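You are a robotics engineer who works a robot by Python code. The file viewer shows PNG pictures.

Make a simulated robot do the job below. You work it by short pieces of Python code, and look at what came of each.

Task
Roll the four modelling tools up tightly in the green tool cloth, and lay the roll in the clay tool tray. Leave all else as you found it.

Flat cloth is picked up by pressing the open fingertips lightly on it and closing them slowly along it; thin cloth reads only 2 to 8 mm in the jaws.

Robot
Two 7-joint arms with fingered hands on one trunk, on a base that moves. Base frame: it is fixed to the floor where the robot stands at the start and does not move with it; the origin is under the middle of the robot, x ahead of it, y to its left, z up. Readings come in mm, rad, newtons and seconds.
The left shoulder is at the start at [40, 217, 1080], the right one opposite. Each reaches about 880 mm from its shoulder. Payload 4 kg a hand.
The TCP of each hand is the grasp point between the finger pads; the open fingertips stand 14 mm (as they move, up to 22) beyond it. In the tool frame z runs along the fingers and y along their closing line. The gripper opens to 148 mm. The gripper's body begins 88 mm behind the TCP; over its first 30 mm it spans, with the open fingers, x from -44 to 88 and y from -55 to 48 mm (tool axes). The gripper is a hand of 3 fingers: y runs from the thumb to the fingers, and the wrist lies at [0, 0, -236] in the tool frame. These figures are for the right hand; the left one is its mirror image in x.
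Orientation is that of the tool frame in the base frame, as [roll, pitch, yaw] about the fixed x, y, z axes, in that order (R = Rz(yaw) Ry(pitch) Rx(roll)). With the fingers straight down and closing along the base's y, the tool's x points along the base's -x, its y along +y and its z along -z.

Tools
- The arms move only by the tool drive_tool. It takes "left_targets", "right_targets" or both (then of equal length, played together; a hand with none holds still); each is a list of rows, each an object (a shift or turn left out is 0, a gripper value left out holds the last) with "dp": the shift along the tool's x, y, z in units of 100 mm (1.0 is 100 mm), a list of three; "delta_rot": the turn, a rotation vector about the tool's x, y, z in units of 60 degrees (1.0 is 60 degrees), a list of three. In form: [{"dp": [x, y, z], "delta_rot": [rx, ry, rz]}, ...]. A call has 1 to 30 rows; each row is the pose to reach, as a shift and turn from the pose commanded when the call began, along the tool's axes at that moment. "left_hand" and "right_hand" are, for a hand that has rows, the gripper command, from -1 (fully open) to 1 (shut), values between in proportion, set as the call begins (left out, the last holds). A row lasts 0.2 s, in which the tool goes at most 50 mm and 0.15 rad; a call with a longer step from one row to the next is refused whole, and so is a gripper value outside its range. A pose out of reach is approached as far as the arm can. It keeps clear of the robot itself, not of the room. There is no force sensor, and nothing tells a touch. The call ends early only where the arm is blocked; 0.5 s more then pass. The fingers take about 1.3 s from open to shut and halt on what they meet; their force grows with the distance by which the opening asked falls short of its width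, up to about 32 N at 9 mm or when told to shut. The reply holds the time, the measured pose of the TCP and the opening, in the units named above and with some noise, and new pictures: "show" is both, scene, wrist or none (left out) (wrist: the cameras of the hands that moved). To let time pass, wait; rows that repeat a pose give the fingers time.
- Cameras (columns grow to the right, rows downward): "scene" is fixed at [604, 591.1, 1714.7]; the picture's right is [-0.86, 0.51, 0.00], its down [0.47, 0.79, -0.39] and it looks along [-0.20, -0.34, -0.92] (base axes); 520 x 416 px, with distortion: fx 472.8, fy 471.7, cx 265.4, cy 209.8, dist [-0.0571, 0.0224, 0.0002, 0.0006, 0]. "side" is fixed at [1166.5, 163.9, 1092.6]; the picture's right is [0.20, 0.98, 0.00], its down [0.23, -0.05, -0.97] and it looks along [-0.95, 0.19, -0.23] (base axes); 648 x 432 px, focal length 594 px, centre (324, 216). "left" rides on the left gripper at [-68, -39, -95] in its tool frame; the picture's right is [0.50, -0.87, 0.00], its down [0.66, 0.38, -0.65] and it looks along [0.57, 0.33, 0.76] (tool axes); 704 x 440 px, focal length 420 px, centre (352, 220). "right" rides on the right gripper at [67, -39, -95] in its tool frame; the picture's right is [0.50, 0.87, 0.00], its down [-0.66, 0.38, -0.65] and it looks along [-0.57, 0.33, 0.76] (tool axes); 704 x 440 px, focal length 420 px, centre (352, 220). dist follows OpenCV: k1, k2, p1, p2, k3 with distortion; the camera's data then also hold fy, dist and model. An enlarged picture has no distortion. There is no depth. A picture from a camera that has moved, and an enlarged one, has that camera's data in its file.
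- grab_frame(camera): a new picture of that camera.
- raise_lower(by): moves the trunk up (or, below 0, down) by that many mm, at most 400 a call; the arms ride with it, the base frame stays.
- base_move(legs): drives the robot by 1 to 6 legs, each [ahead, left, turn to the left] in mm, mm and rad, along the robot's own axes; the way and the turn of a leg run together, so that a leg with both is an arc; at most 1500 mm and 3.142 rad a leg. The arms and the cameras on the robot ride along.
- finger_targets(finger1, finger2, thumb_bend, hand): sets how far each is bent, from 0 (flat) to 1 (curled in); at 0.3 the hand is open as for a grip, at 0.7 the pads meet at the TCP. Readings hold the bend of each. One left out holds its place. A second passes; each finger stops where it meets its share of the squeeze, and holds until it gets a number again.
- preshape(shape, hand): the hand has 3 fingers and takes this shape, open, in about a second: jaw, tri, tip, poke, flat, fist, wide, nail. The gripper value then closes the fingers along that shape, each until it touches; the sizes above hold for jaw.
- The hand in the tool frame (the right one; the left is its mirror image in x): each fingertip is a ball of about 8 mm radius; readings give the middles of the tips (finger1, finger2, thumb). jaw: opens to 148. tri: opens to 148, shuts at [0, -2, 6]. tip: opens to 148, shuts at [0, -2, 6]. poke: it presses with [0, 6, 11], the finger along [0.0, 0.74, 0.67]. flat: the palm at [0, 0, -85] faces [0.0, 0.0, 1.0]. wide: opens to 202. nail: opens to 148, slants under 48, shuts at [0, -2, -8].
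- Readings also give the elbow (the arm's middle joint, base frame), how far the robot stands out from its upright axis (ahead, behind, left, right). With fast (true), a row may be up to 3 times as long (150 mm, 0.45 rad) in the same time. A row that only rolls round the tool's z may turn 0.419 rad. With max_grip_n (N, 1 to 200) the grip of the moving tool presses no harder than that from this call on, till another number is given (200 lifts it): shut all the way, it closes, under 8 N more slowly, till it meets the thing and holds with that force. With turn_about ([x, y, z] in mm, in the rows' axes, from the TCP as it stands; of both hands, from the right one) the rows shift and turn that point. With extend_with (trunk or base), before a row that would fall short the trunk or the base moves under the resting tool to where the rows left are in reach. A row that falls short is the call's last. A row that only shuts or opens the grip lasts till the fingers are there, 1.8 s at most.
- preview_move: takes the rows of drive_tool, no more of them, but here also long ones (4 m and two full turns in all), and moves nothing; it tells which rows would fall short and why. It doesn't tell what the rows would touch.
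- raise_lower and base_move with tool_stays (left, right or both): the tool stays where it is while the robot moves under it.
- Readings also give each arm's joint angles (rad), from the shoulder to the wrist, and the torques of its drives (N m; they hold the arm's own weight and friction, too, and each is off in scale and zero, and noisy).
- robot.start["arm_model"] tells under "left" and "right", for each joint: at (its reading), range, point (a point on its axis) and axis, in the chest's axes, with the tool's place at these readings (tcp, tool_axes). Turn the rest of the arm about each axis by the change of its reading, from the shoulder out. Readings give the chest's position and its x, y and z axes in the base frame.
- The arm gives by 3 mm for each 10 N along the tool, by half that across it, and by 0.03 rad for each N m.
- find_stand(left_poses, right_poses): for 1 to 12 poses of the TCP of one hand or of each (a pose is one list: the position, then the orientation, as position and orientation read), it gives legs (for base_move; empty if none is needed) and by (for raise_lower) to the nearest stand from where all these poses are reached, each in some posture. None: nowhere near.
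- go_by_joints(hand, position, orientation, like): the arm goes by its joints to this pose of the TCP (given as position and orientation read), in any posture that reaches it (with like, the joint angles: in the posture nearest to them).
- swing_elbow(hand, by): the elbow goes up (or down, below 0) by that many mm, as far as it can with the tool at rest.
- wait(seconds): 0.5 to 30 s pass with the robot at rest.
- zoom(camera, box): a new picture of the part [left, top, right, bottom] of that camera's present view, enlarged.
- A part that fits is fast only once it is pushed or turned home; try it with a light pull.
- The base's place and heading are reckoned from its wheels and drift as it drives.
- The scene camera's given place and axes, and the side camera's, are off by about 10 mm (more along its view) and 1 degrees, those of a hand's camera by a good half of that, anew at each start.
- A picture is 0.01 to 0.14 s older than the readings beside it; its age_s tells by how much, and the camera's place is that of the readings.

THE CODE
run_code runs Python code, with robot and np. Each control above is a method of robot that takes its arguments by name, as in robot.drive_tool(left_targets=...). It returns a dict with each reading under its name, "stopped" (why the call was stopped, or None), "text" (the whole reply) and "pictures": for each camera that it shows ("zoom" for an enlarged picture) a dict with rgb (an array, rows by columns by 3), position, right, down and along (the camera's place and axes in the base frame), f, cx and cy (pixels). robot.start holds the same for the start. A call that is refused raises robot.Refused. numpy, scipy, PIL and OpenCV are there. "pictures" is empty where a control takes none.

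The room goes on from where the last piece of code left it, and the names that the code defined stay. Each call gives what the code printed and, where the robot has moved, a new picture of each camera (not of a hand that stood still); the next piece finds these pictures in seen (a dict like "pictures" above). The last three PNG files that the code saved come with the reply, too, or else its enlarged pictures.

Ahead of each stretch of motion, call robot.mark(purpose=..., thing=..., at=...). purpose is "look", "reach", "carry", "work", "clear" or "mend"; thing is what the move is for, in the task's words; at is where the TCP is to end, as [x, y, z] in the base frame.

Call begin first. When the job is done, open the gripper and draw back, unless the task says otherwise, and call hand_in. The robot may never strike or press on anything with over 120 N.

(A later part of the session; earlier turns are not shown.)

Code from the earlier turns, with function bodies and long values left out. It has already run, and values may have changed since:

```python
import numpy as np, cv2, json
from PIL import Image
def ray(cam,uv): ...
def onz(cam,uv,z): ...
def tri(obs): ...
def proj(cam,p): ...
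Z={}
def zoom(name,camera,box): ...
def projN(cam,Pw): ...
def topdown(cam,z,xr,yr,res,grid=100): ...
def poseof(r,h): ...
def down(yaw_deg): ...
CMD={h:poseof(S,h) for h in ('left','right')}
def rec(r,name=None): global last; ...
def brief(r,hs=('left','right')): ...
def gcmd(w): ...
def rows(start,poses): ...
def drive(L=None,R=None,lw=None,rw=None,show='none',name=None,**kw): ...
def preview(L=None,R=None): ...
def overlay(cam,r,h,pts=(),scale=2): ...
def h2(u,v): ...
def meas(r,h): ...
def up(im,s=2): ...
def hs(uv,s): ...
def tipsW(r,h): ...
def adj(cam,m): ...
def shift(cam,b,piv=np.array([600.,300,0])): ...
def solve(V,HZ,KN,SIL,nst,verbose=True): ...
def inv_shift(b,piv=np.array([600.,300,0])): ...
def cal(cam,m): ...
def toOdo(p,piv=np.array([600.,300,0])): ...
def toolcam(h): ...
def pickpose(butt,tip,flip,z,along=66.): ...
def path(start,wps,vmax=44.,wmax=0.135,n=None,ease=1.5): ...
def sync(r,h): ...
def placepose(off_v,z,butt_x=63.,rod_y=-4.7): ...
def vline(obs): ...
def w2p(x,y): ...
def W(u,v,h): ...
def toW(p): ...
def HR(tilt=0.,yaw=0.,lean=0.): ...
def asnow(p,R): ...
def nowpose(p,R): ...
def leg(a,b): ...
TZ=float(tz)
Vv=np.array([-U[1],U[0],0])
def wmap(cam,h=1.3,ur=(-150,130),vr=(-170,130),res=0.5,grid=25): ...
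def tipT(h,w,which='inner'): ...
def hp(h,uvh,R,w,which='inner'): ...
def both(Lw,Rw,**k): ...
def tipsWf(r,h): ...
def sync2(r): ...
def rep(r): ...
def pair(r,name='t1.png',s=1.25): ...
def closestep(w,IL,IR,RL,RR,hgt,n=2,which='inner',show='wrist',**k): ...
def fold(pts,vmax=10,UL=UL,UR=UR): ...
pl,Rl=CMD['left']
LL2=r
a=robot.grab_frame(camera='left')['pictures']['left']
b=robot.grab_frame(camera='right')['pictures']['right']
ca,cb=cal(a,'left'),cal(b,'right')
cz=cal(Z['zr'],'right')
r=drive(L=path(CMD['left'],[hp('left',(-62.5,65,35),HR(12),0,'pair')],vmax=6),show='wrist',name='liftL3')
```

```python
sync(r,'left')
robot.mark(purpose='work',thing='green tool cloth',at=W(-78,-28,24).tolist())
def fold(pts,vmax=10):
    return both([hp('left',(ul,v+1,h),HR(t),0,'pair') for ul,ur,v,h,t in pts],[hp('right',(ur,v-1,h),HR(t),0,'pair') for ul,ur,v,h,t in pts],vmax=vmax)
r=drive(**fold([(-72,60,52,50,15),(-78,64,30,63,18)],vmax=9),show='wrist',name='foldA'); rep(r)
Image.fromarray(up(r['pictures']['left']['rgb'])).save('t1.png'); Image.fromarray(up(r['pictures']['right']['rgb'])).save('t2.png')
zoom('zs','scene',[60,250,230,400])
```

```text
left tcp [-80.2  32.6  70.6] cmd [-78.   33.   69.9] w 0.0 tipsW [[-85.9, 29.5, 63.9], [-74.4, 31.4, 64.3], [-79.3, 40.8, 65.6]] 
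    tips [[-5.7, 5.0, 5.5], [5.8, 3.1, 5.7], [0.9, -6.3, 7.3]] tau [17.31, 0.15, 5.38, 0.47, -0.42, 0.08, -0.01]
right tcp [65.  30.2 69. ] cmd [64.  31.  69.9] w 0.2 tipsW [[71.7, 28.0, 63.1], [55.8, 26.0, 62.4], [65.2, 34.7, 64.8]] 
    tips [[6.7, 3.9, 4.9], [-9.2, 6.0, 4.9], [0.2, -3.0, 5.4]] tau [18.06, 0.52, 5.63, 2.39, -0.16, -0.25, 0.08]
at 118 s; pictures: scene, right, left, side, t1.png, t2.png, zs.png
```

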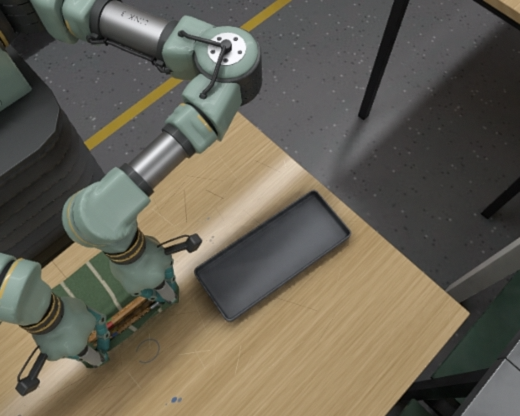

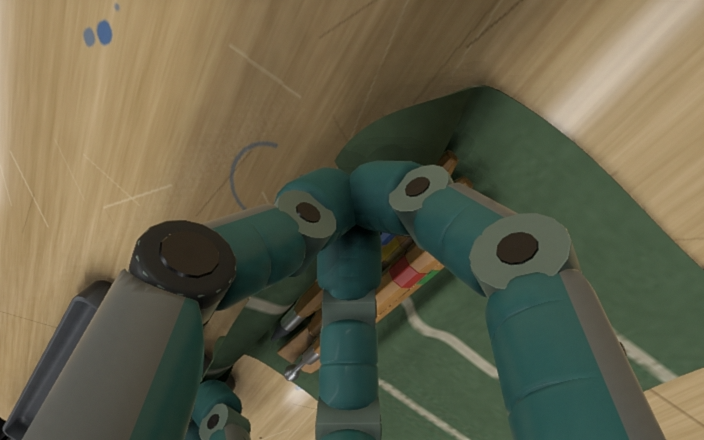

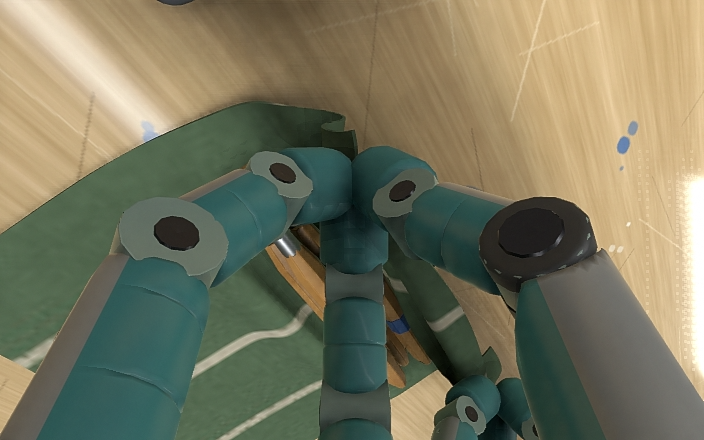

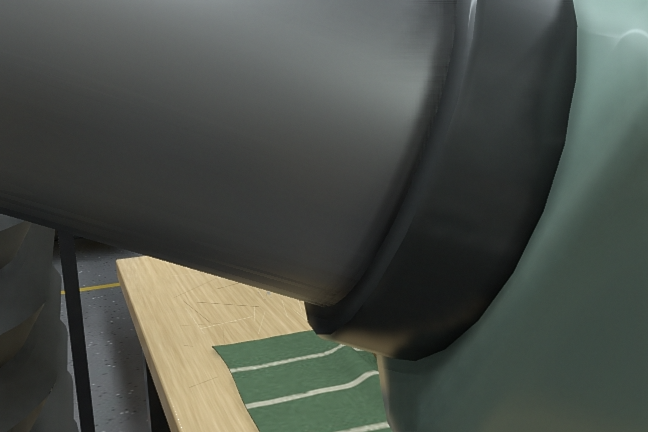

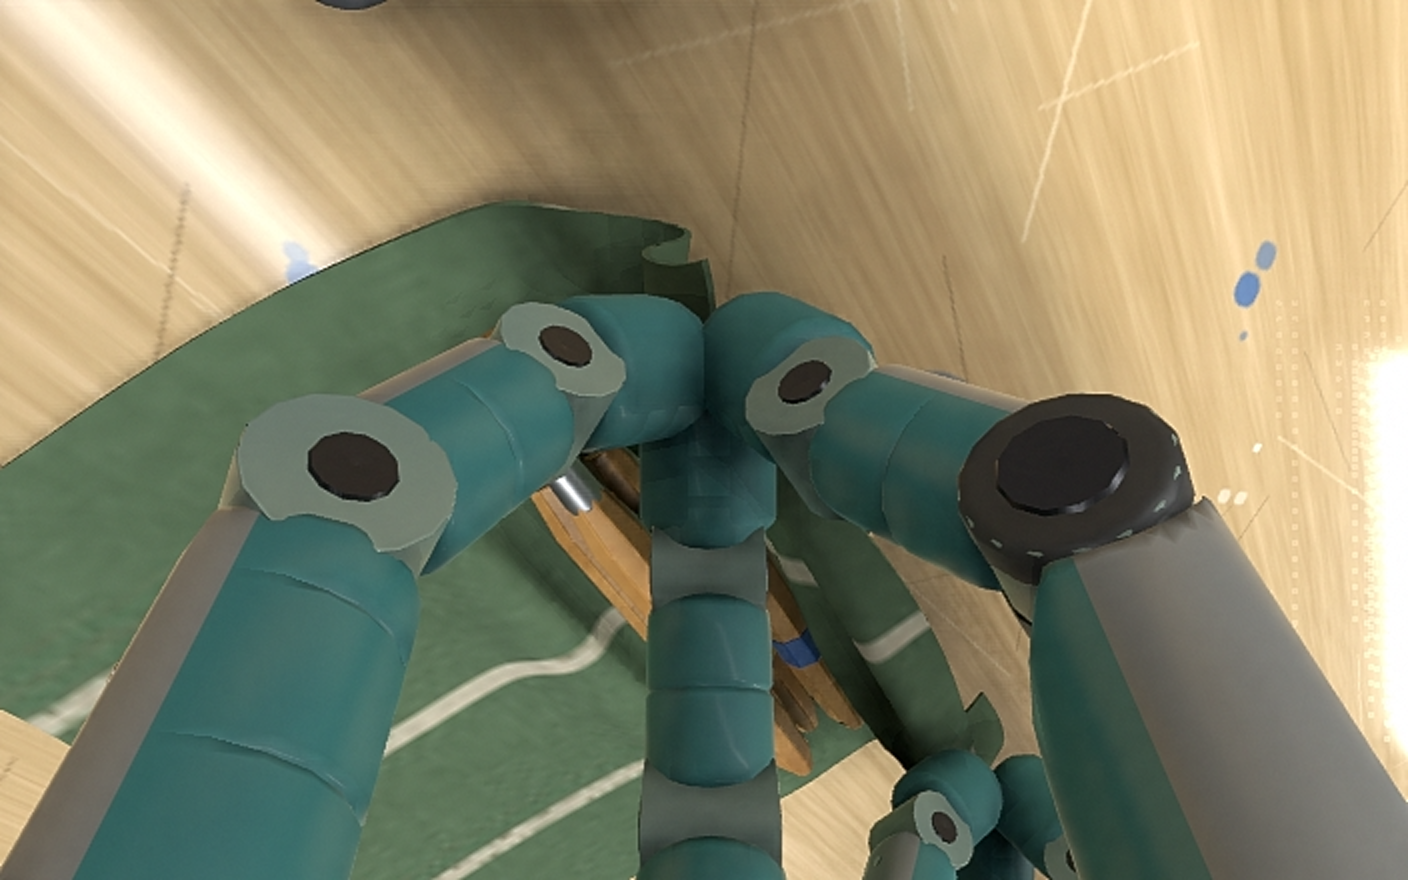

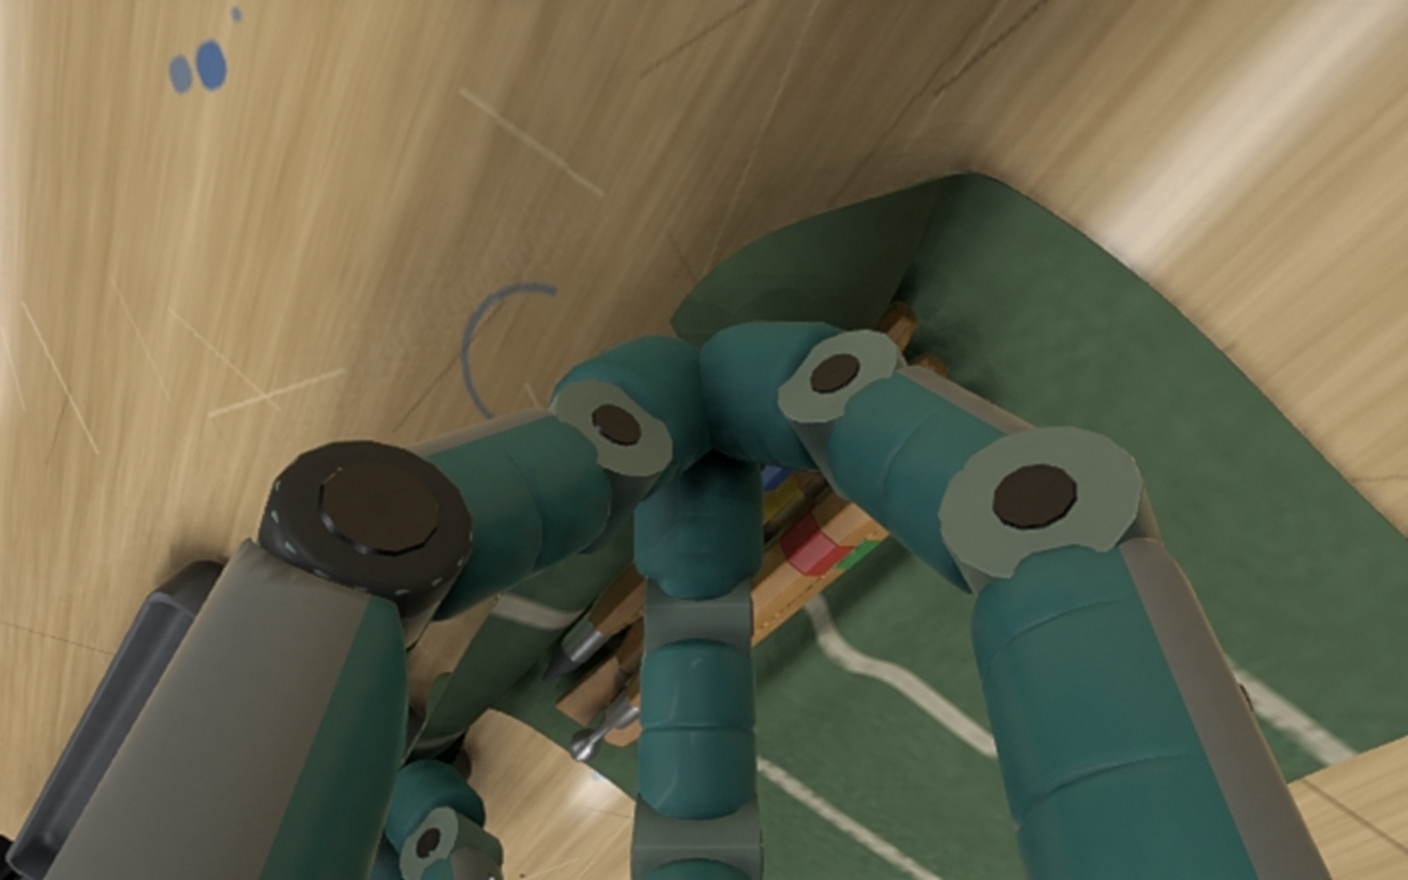

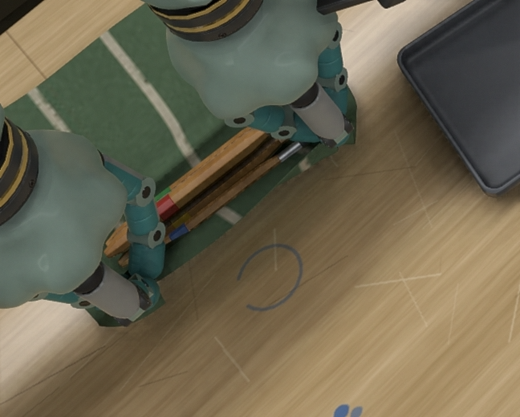

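```python
FA=r; ca,cb=cal(r['pictures']['left'],'left'),cal(r['pictures']['right'],'right')
def T2(k,a,b):
    p,e=tri([(ca,h2(*a)),(cb,h2(*b))]); print(k,toW(p),np.round(e,1)); return toW(p)
T2('edge mid',(921,622),(498,605));T2('fold mid',(870,655),(570,618));T2('blue butt',(852,720),(900,315));T2('ripple crest',(562,665),(845,655));T2('ripple foot',(510,672),(880,672));T2('ripple in',(620,612),(812,600))
T2('red ferrule',(578,503),(636,703))
print('red ball',toW(onz(cb,h2(585,746),TZ+19)),'red band',toW(onz(cb,h2(812,545),TZ+21)),'blue tip h7/h15',toW(onz(cb,h2(548,678),TZ+7)),toW(onz(cb,h2(548,678),TZ+15)))
```

```text
edge mid [-1.6 41.8 56.8] [0.1 0.1]
fold mid [ 2.8 28.7 53.3] [0.3 0.3]
blue butt [78.5  8.6 11.5] [0.3 0.3]
ripple crest [ -4.  -38.6   8.8] [1.1 1.1]
ripple foot [ -7.2 -51.7   3.2] [1.5 1.5]
ripple in [ -0.5 -22.6   1.2] [0.9 0.9]
red ferrule [-49.2  -3.1  20.3] [0.4 0.4]
red ball [-79.1  -0.6  19. ] red band [28.1 -7.3 21. ] blue tip h7/h15 [-77.9  18.8   7. ] [-67.4  19.8  15. ]
at 118 s; pictures: none, as the robot has not moved
```

```python
sync2(r)
r=drive(**fold([(-80,66,8,65,21),(-80,66,-13,56,26),(-80,66,-27,39,31)],vmax=8),show='wrist',name='foldB'); rep(r)
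Image.fromarray(up(r['pictures']['left']['rgb'])).save('t1.png'); Image.fromarray(up(r['pictures']['right']['rgb'])).save('t2.png')
zoom('zs','scene',[60,250,230,400])
```

```text
left tcp [-78.9 -25.6  44.3] cmd [-80.  -25.7  46.2] w 0.0 tipsW [[-84.6, -27.1, 37.1], [-73.1, -25.3, 37.8], [-78.0, -16.4, 41.3]] 
    tips [[-5.7, 5.0, 5.5], [5.8, 3.1, 5.7], [0.9, -6.3, 7.3]] tau [15.74, -0.78, 4.51, 1.1, -0.3, 0.08, -0.01]
right tcp [ 66.2 -27.3  46.2] cmd [ 66.  -27.7  46.2] w 0.2 tipsW [[72.9, -28.1, 40.0], [57.0, -30.0, 38.9], [66.4, -22.0, 43.1]] 
    tips [[6.7, 3.9, 4.9], [-9.2, 6.0, 4.9], [0.2, -3.0, 5.4]] tau [15.97, 0.41, 5.25, 2.69, -0.37, -0.3, 0.0]
at 120 s; pictures: scene, right, left, side, t1.png, t2.png, zs.png
```

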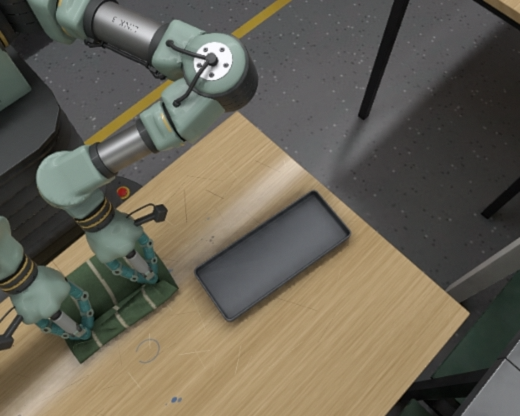

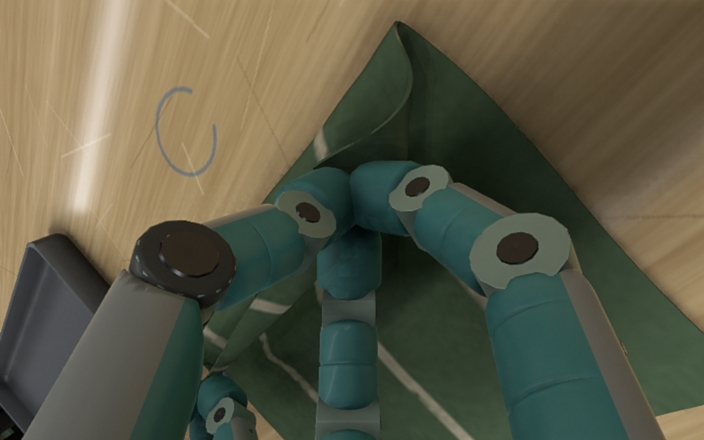

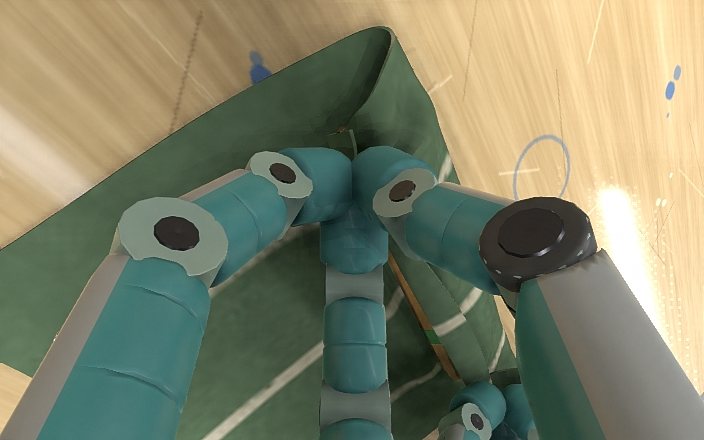

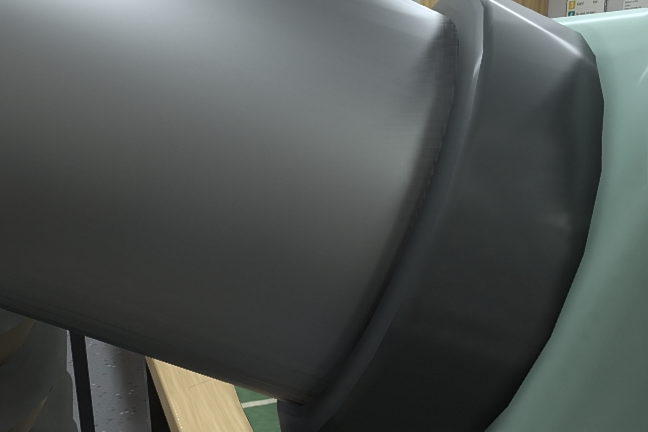

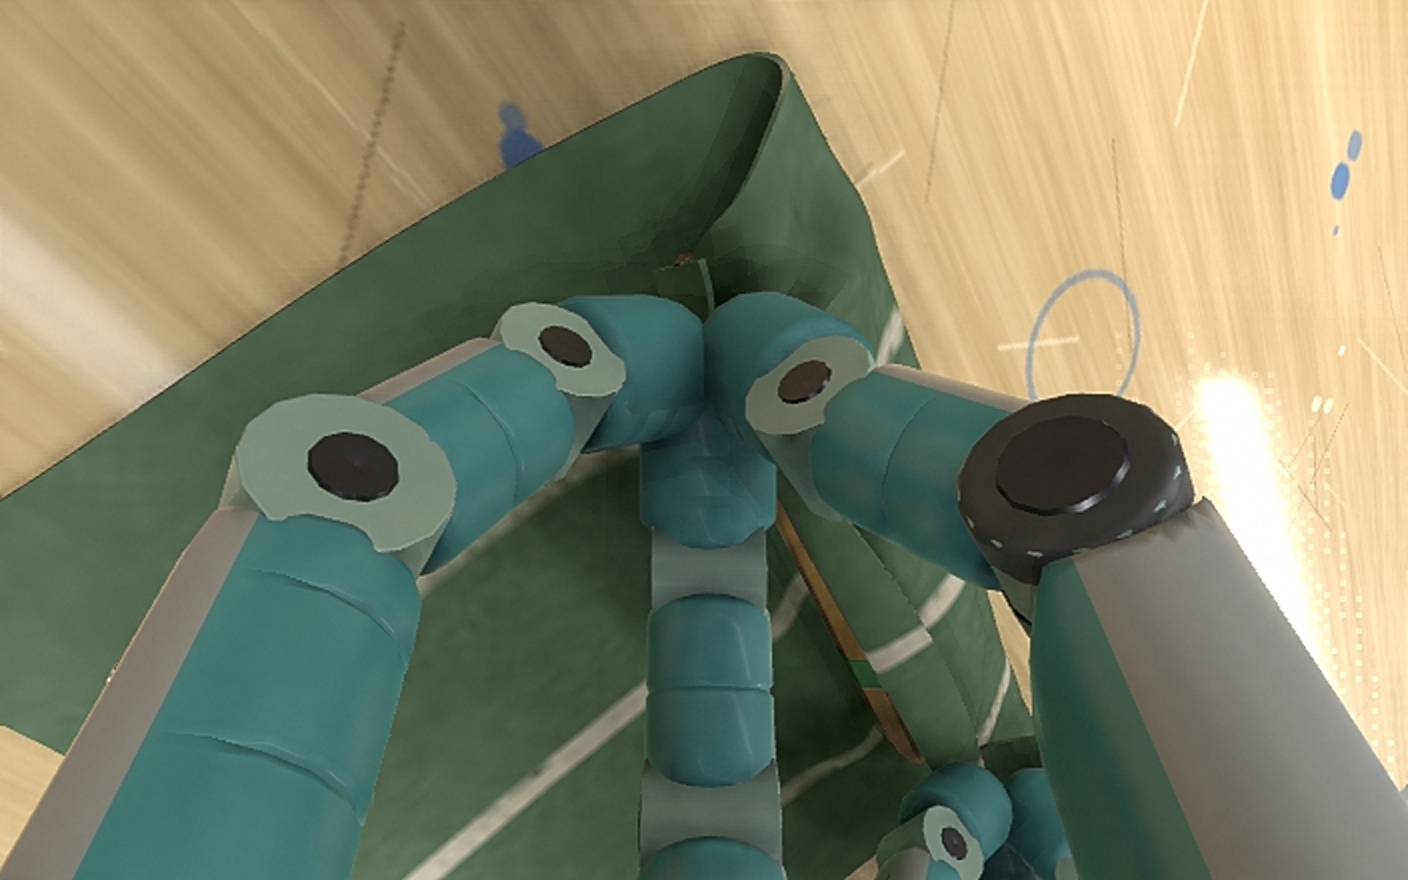

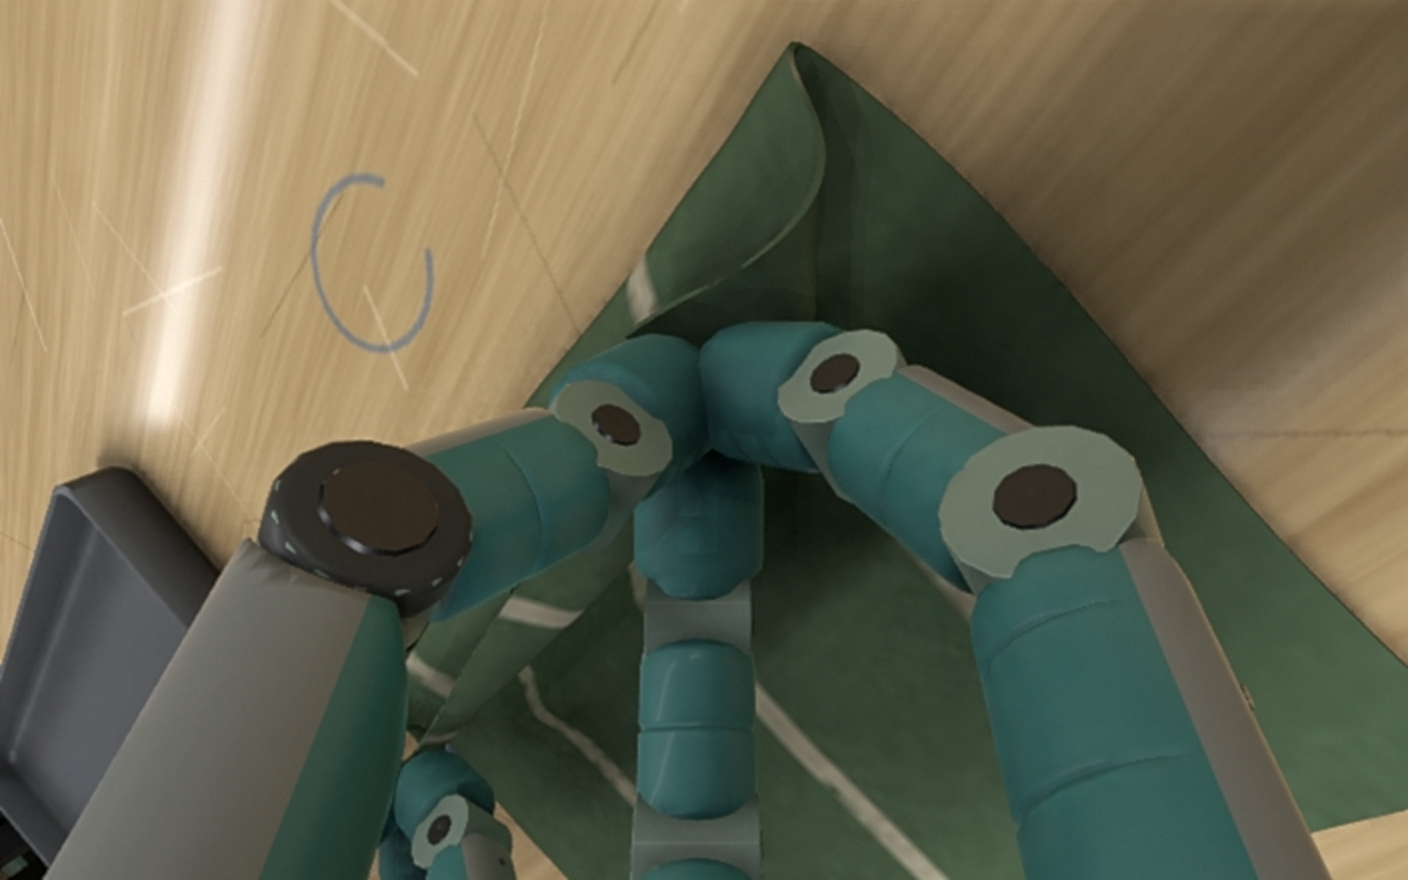

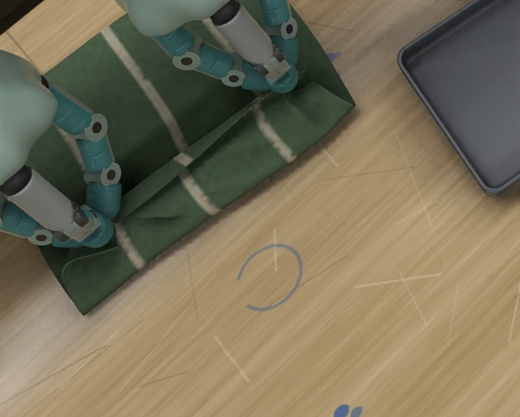

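```python
FB=r; ca,cb=cal(r['pictures']['left'],'left'),cal(r['pictures']['right'],'right'); cs_=cal(Z['zs'],'scene')
T2('edge mid',(925,637),(503,607));T2('fold mid',(872,663),(570,620))
print('green band',toW(onz(ca,h2(862,673),TZ+10)),'green butt',toW(onz(ca,h2(915,757),TZ+8)))
print('rear fold L',toW(onz(ca,h2(785,65),TZ+4)),'R',toW(onz(cb,h2(796,43),TZ+4)))
for uv in [(355,104),(293,161),(215,212),(140,268),(85,314)]: print('rear',toW(onz(cs_,uv,TZ+6)))
print('rear at right stripe',toW(tri([(cb,h2(632,272)),(cs_,(139,266))])[0]))
Image.fromarray(np.hstack([wmap(cs_,h=12,ur=(-140,130),vr=(-110,70),res=0.35),wmap(ca,h=12,ur=(-140,130),vr=(-110,70),res=0.35)])).save('t1.png')
```

```text
edge mid [ -1.2 -14.7  36.7] [0.9 0.9]
fold mid [  1.8 -25.9  30.1] [0.5 0.5]
green band [ 28.3 -27.2  10. ] green butt [ 73.  -29.9   8. ]
rear fold L [-97.2  28.    4. ] R [110.    5.7   4. ]
rear [-103.3   22.4    6. ]
rear [-48.4  23.2   6. ]
rear [ 9.8 13.6  6. ]
rear [66.8  8.3  6. ]
rear [109.1   6.9   6. ]
rear at right stripe [64.4  7.9 13. ]
at 120 s; pictures: t1.png
```

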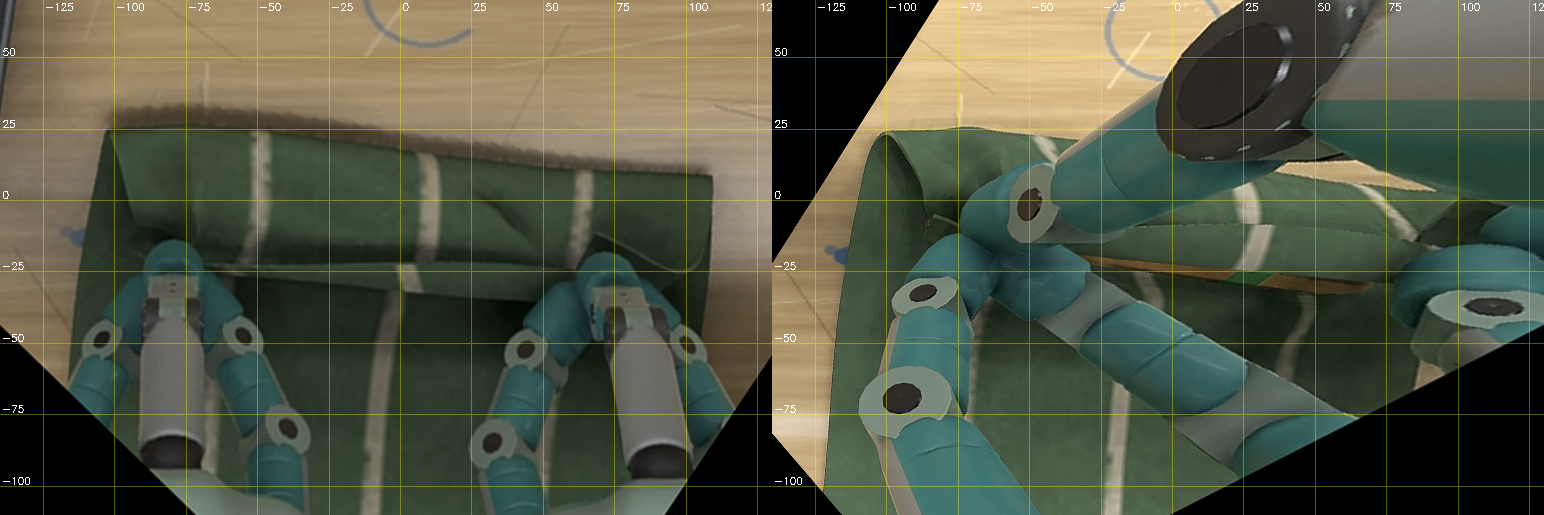

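```python
sync2(r)
mv=both([hp('left',(-82,-42,33),HR(33),0,'pair'),hp('left',(-83,-50,17),HR(35),0,'pair')],[hp('right',(63,-37,30),HR(33),0,'pair'),hp('right',(61,-42,17),HR(35),0,'pair')],vmax=7)
r=drive(**mv,show='wrist',name='foldC'); rep(r)
zoom('zs','scene',[50,240,220,390]); cs_=cal(Z['zs'],'scene')
pair(r,'t2.png')
Image.fromarray(wmap(cs_,h=12,ur=(-140,130),vr=(-110,70),res=0.3)).save('t1.png')
```

```text
left tcp [-80.  -49.2  27.7] cmd [-83.  -50.2  24.2] w 0.0 tipsW [[-85.7, -50.2, 20.4], [-74.2, -48.5, 21.3], [-79.1, -39.9, 25.4]] 
    tips [[-5.7, 5.0, 5.5], [5.8, 3.1, 5.7], [0.9, -6.3, 7.3]] tau [14.06, 0.48, 2.24, 0.99, -0.23, 0.47, -0.08]
right tcp [ 62.2 -41.5  25.8] cmd [ 61.  -42.2  24.2] w 0.2 tipsW [[68.3, -43.0, 19.5], [54.4, -40.6, 21.4], [62.4, -35.9, 23.1]] 
    tips [[6.1, 4.9, 4.3], [-7.8, 1.8, 4.1], [0.2, -3.0, 5.4]] tau [12.99, 0.04, 4.25, 2.28, -0.13, -0.02, 0.0]
at 122 s; pictures: scene, right, left, side, zs.png, t2.png, t1.png
```

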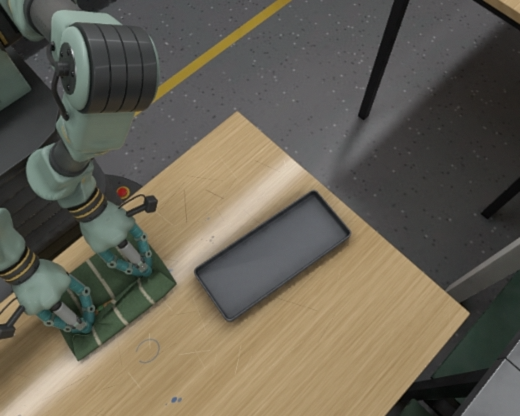

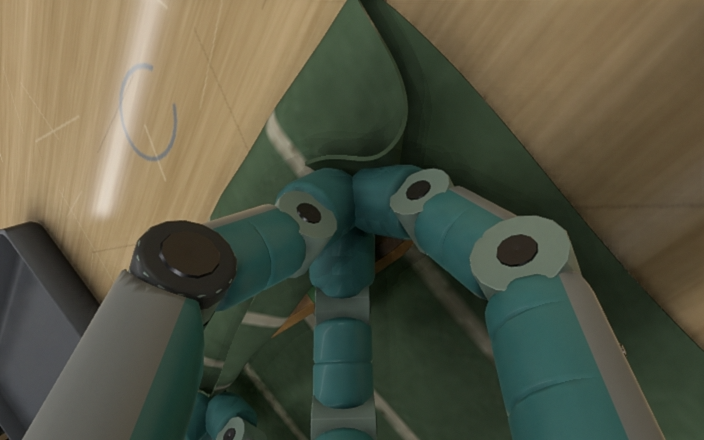

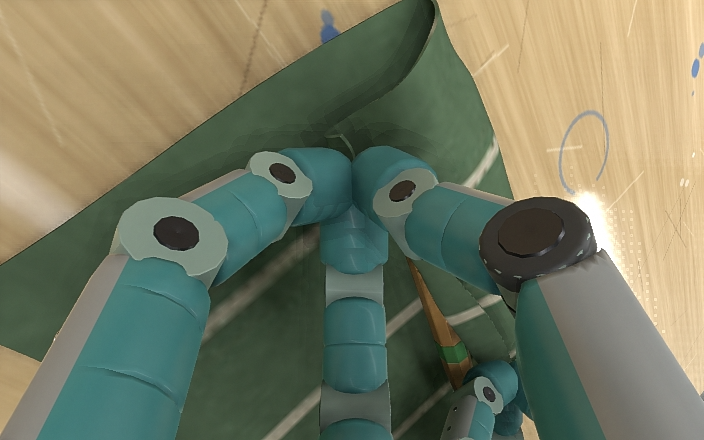

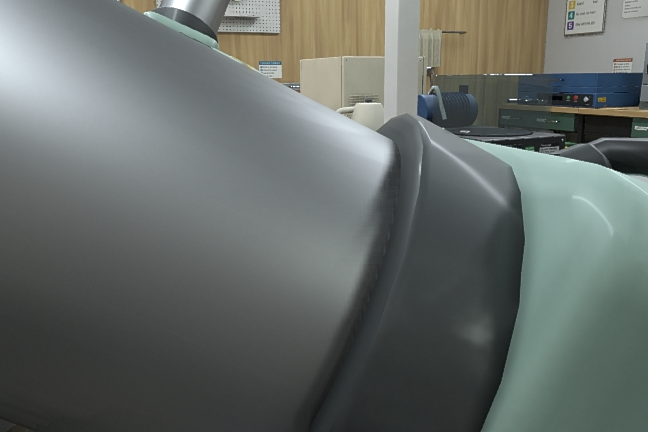

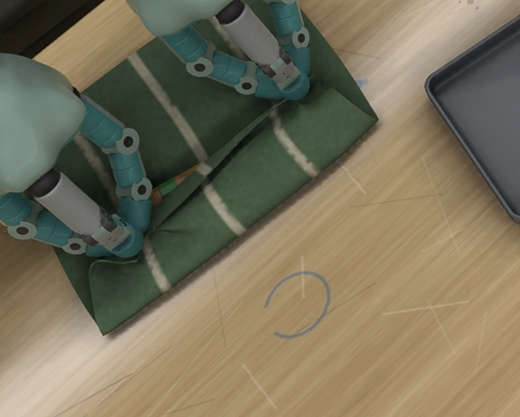

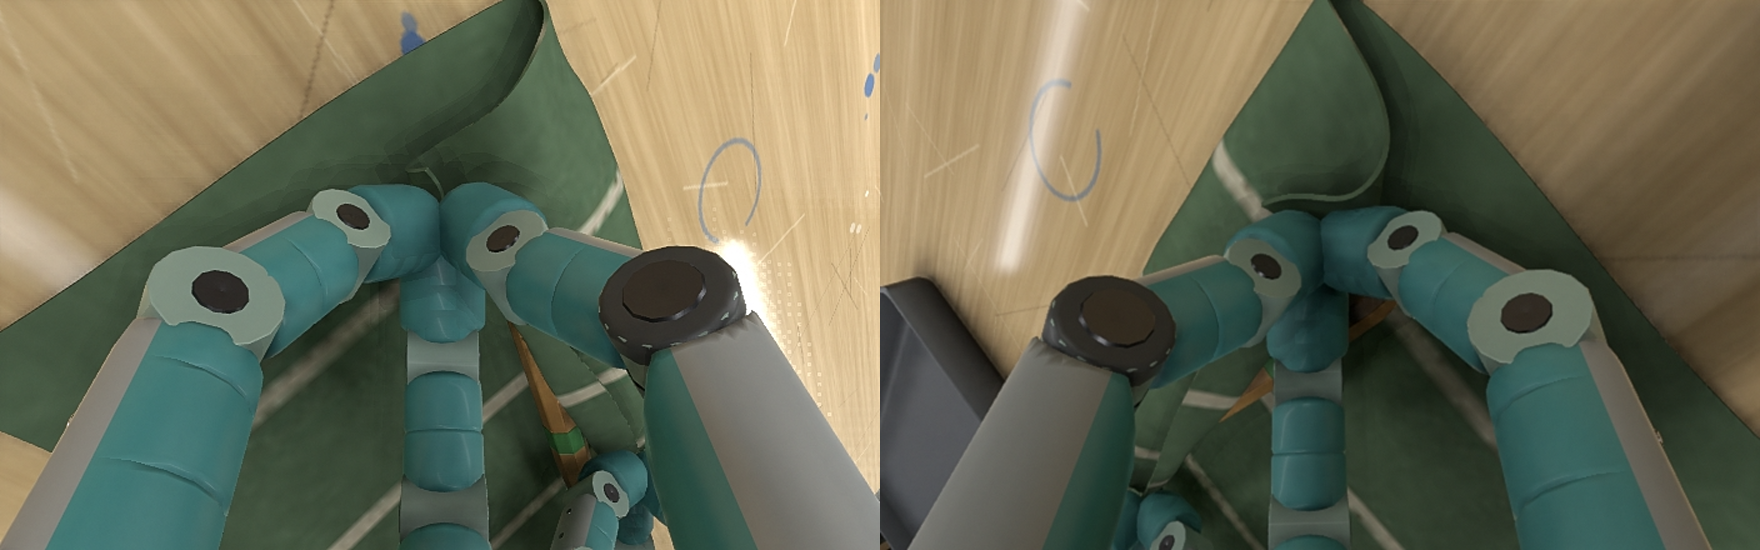

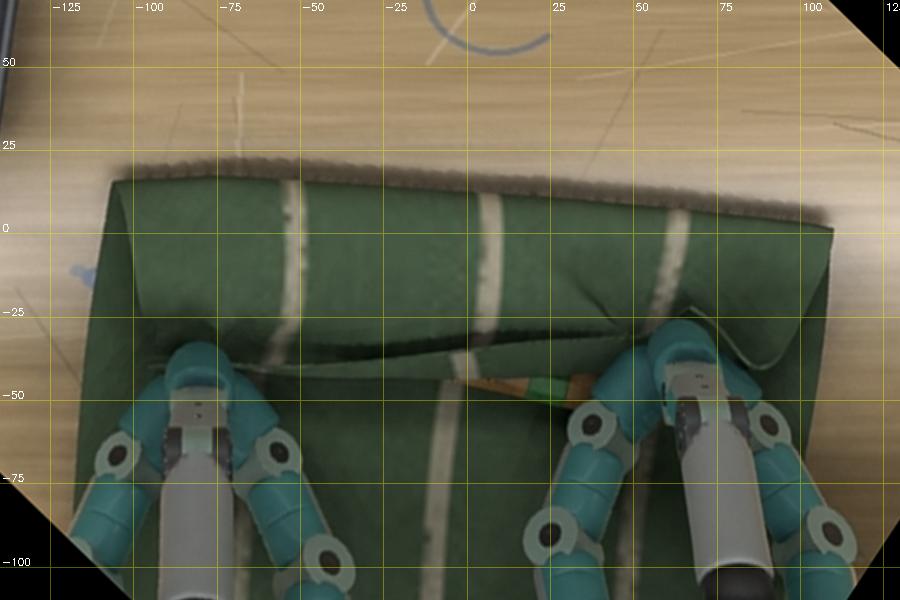

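```python
FC=r
robot.mark(purpose='mend',thing='green tool cloth',at=W(-80,32,66).tolist())
r=drive(**fold([(-82,62,-43,33,33),(-80,63,-20,50,27),(-79,64,8,60,20),(-78,64,34,58,14)],vmax=14),show='wrist',name='unfold'); rep(r); UF=r
zoom('zs','scene',[50,240,220,390]); cs_=cal(Z['zs'],'scene')
pair(r,'t2.png')
Image.fromarray(np.hstack([wmap(cal(r['pictures'][h],h),h=10,ur=(-130,120),vr=(-100,60),res=0.3) for h in ('left','right')])).save('t1.png')
```

```text
left tcp [-78.5  38.2  67.5] cmd [-78.   37.4  64.8] w 0.0 tipsW [[-84.2, 34.7, 60.9], [-72.7, 36.6, 61.2], [-77.6, 46.1, 62.0]] 
    tips [[-5.7, 5.0, 5.5], [5.8, 3.1, 5.7], [0.9, -6.3, 7.3]] tau [16.61, 0.03, 4.23, -1.62, -0.2, 0.0, -0.05]
right tcp [64.2 36.1 65.4] cmd [64.  35.4 64.8] w 0.2 tipsW [[70.3, 32.3, 60.1], [56.6, 33.6, 61.6], [64.4, 40.3, 60.9]] 
    tips [[6.1, 4.9, 4.3], [-7.6, 3.3, 3.1], [0.2, -3.0, 5.4]] tau [17.87, 0.3, 6.18, 1.99, -0.23, -0.06, 0.0]
at 125 s; pictures: scene, right, left, side, zs.png, t2.png, t1.png
```

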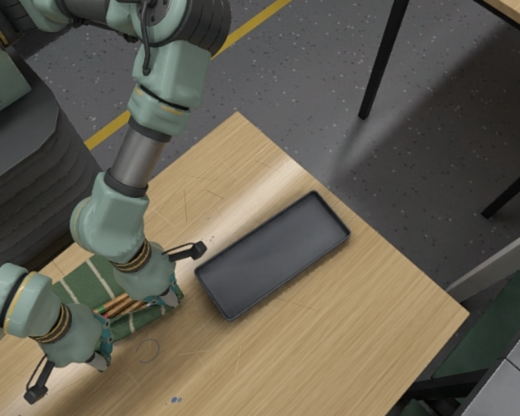

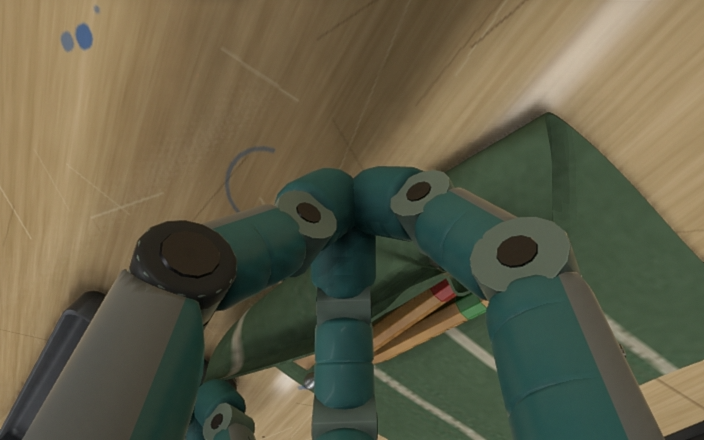

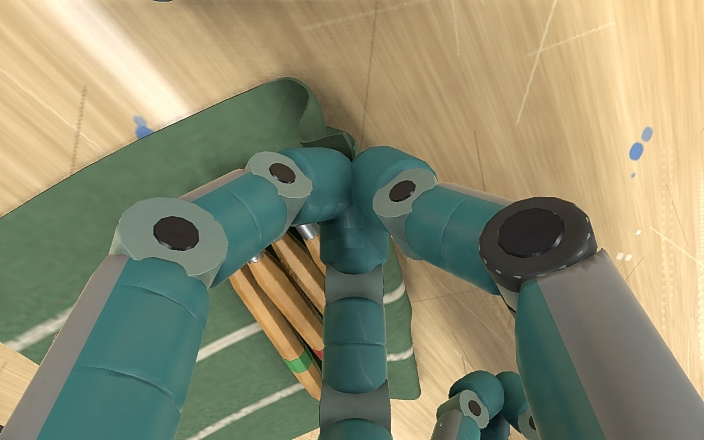

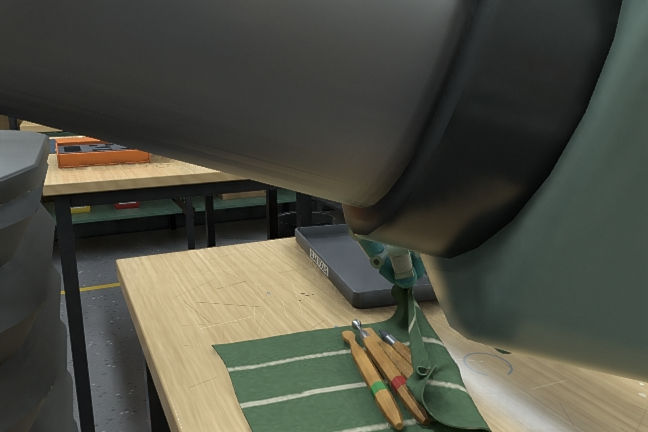

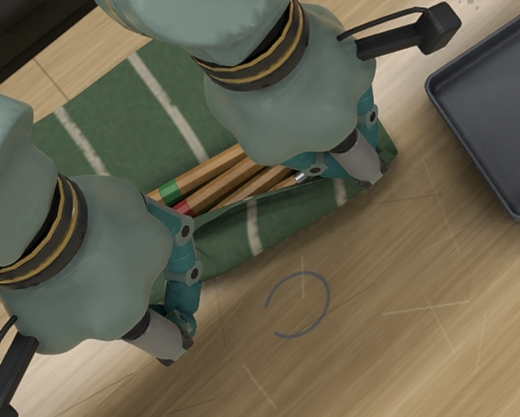

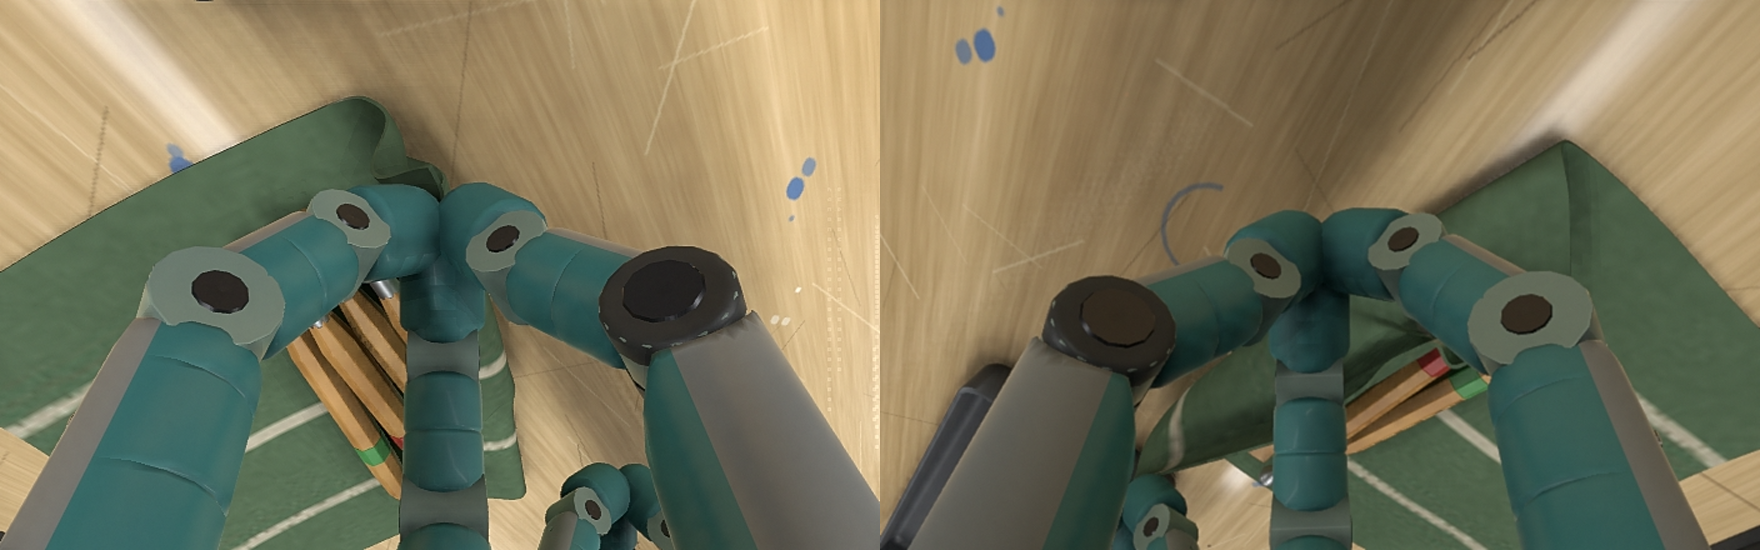

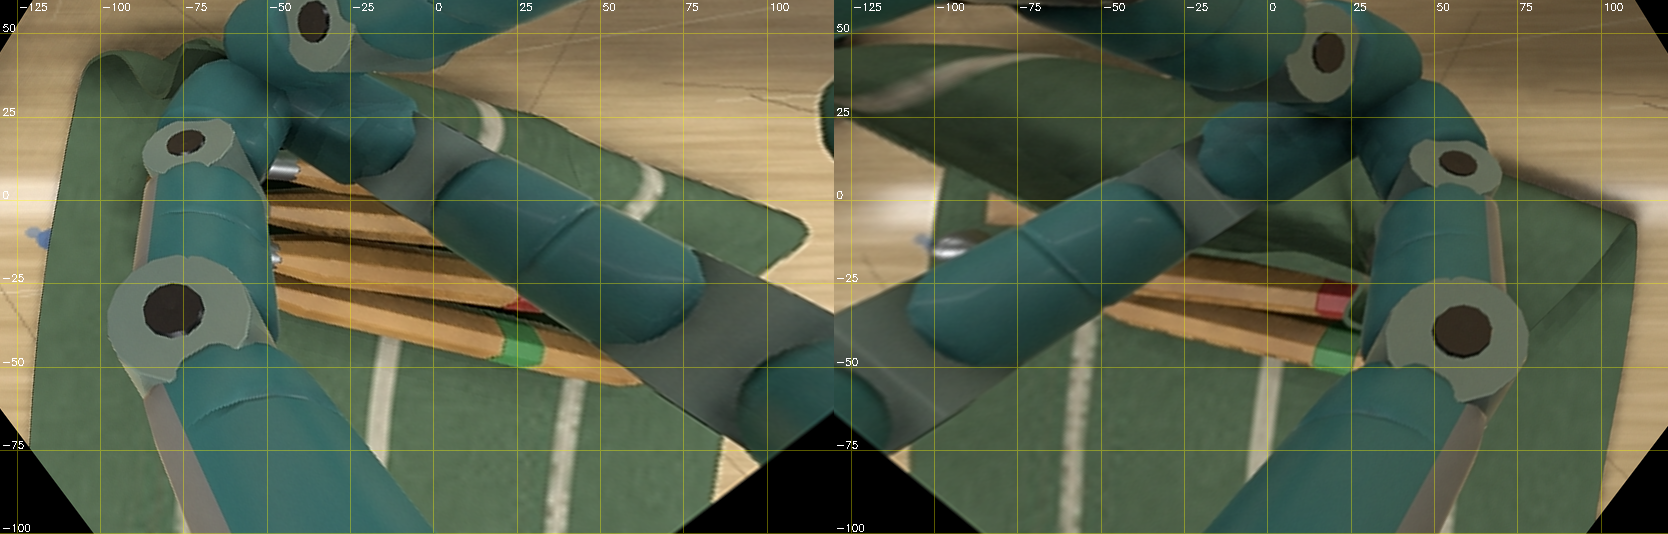

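```python
zoom('zside','side',[310,280,520,432]); zoom('zr','right',[330,150,580,400]); zoom('zl','left',[190,190,440,420])
```

```text
at 125 s; pictures: zside.png, zr.png, zl.png
```

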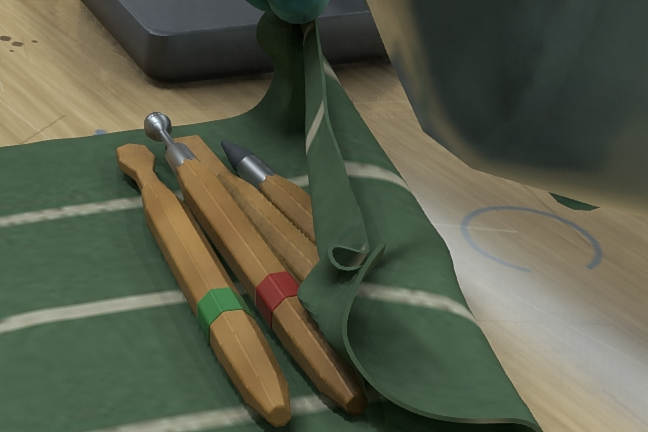

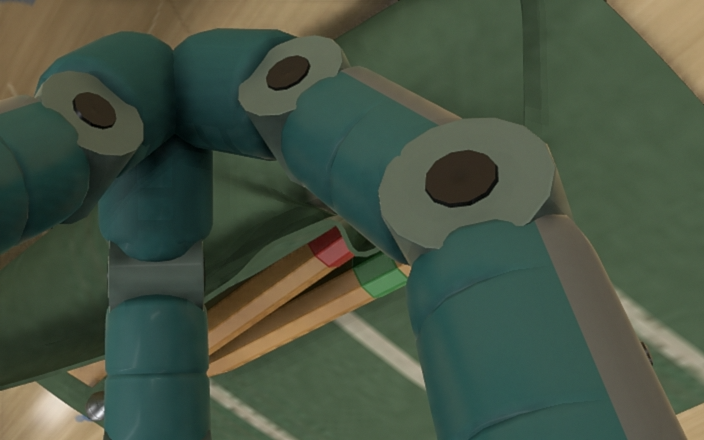

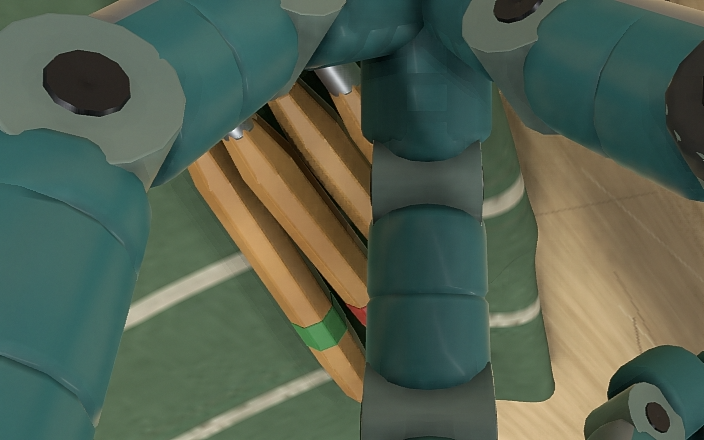

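```python
cS=cal(Z['zside'],'side'); cR=cal(Z['zr'],'right'); cL=cal(Z['zl'],'left'); cZ=cal(Z['zs'],'scene')
def T(k,*obs):
    p,e=tri(list(obs)); print(k,toW(p),np.round(e,1)); return toW(p)
T('green band',(cS,(221,310)),(cR,(380,275)),(cL,(321,333)))
T('red band',(cS,(277,295)),(cR,(330,246)))
T('red ball',(cS,(158,126)),(cR,(96,405)))
T('loop',(cS,(345,268)),(cR,(357,253)))
T('loop top',(cS,(333,249)),(cR,(342,225)))
for k,uv,h in [('green butt',(280,417),8),('green tip',(130,148),9),('red butt',(356,404),8),('blue tip',(224,144),8),('yellow blade',(187,138),9),('fold corner',(535,425),5)]: print(k,toW(onz(cS,uv,TZ+h)))
for h in (15,20,25,30): print(h,toW(onz(cS,(382,245),TZ+h)),toW(onz(cS,(300,297),TZ+h)))
Image.fromarray(np.hstack([wmap(cS,h=12,ur=(-130,120),vr=(-100,60),res=0.3),wmap(cZ,h=12,ur=(-130,120),vr=(-100,60),res=0.3)])).save('t1.png')
Image.fromarray(up(UF['pictures']['right']['rgb'])).save('t2.png')
```

```text
green band [ 23.4 -43.9  11.4] [1.1 1.  0.9]
red band [ 22.7 -27.4  11.4] [0.9 0.9]
red ball [-82.4  -9.9  16. ] [0.5 0.5]
loop [ 42.4 -21.3  30.4] [4. 4.]
loop top [ 39.3 -18.5  28.6] [1.7 1.7]
green butt [ 70.1 -54.1   8. ]
green tip [-83.5 -19.5   9. ]
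red butt [ 73.1 -34.4   8. ]
blue tip [-75.   11.3   8. ]
yellow blade [-82.6   1.4   9. ]
fold corner [94.9  2.6  5. ]
15 [18.1 10.4 15. ] [ 33.4 -26.1  15. ]
20 [26.2  4.7 20. ] [ 41.1 -30.9  20. ]
25 [34.2 -0.9 25. ] [ 48.8 -35.8  25. ]
30 [42.2 -6.6 30. ] [ 56.5 -40.7  30. ]
at 125 s; pictures: t1.png, t2.png
```

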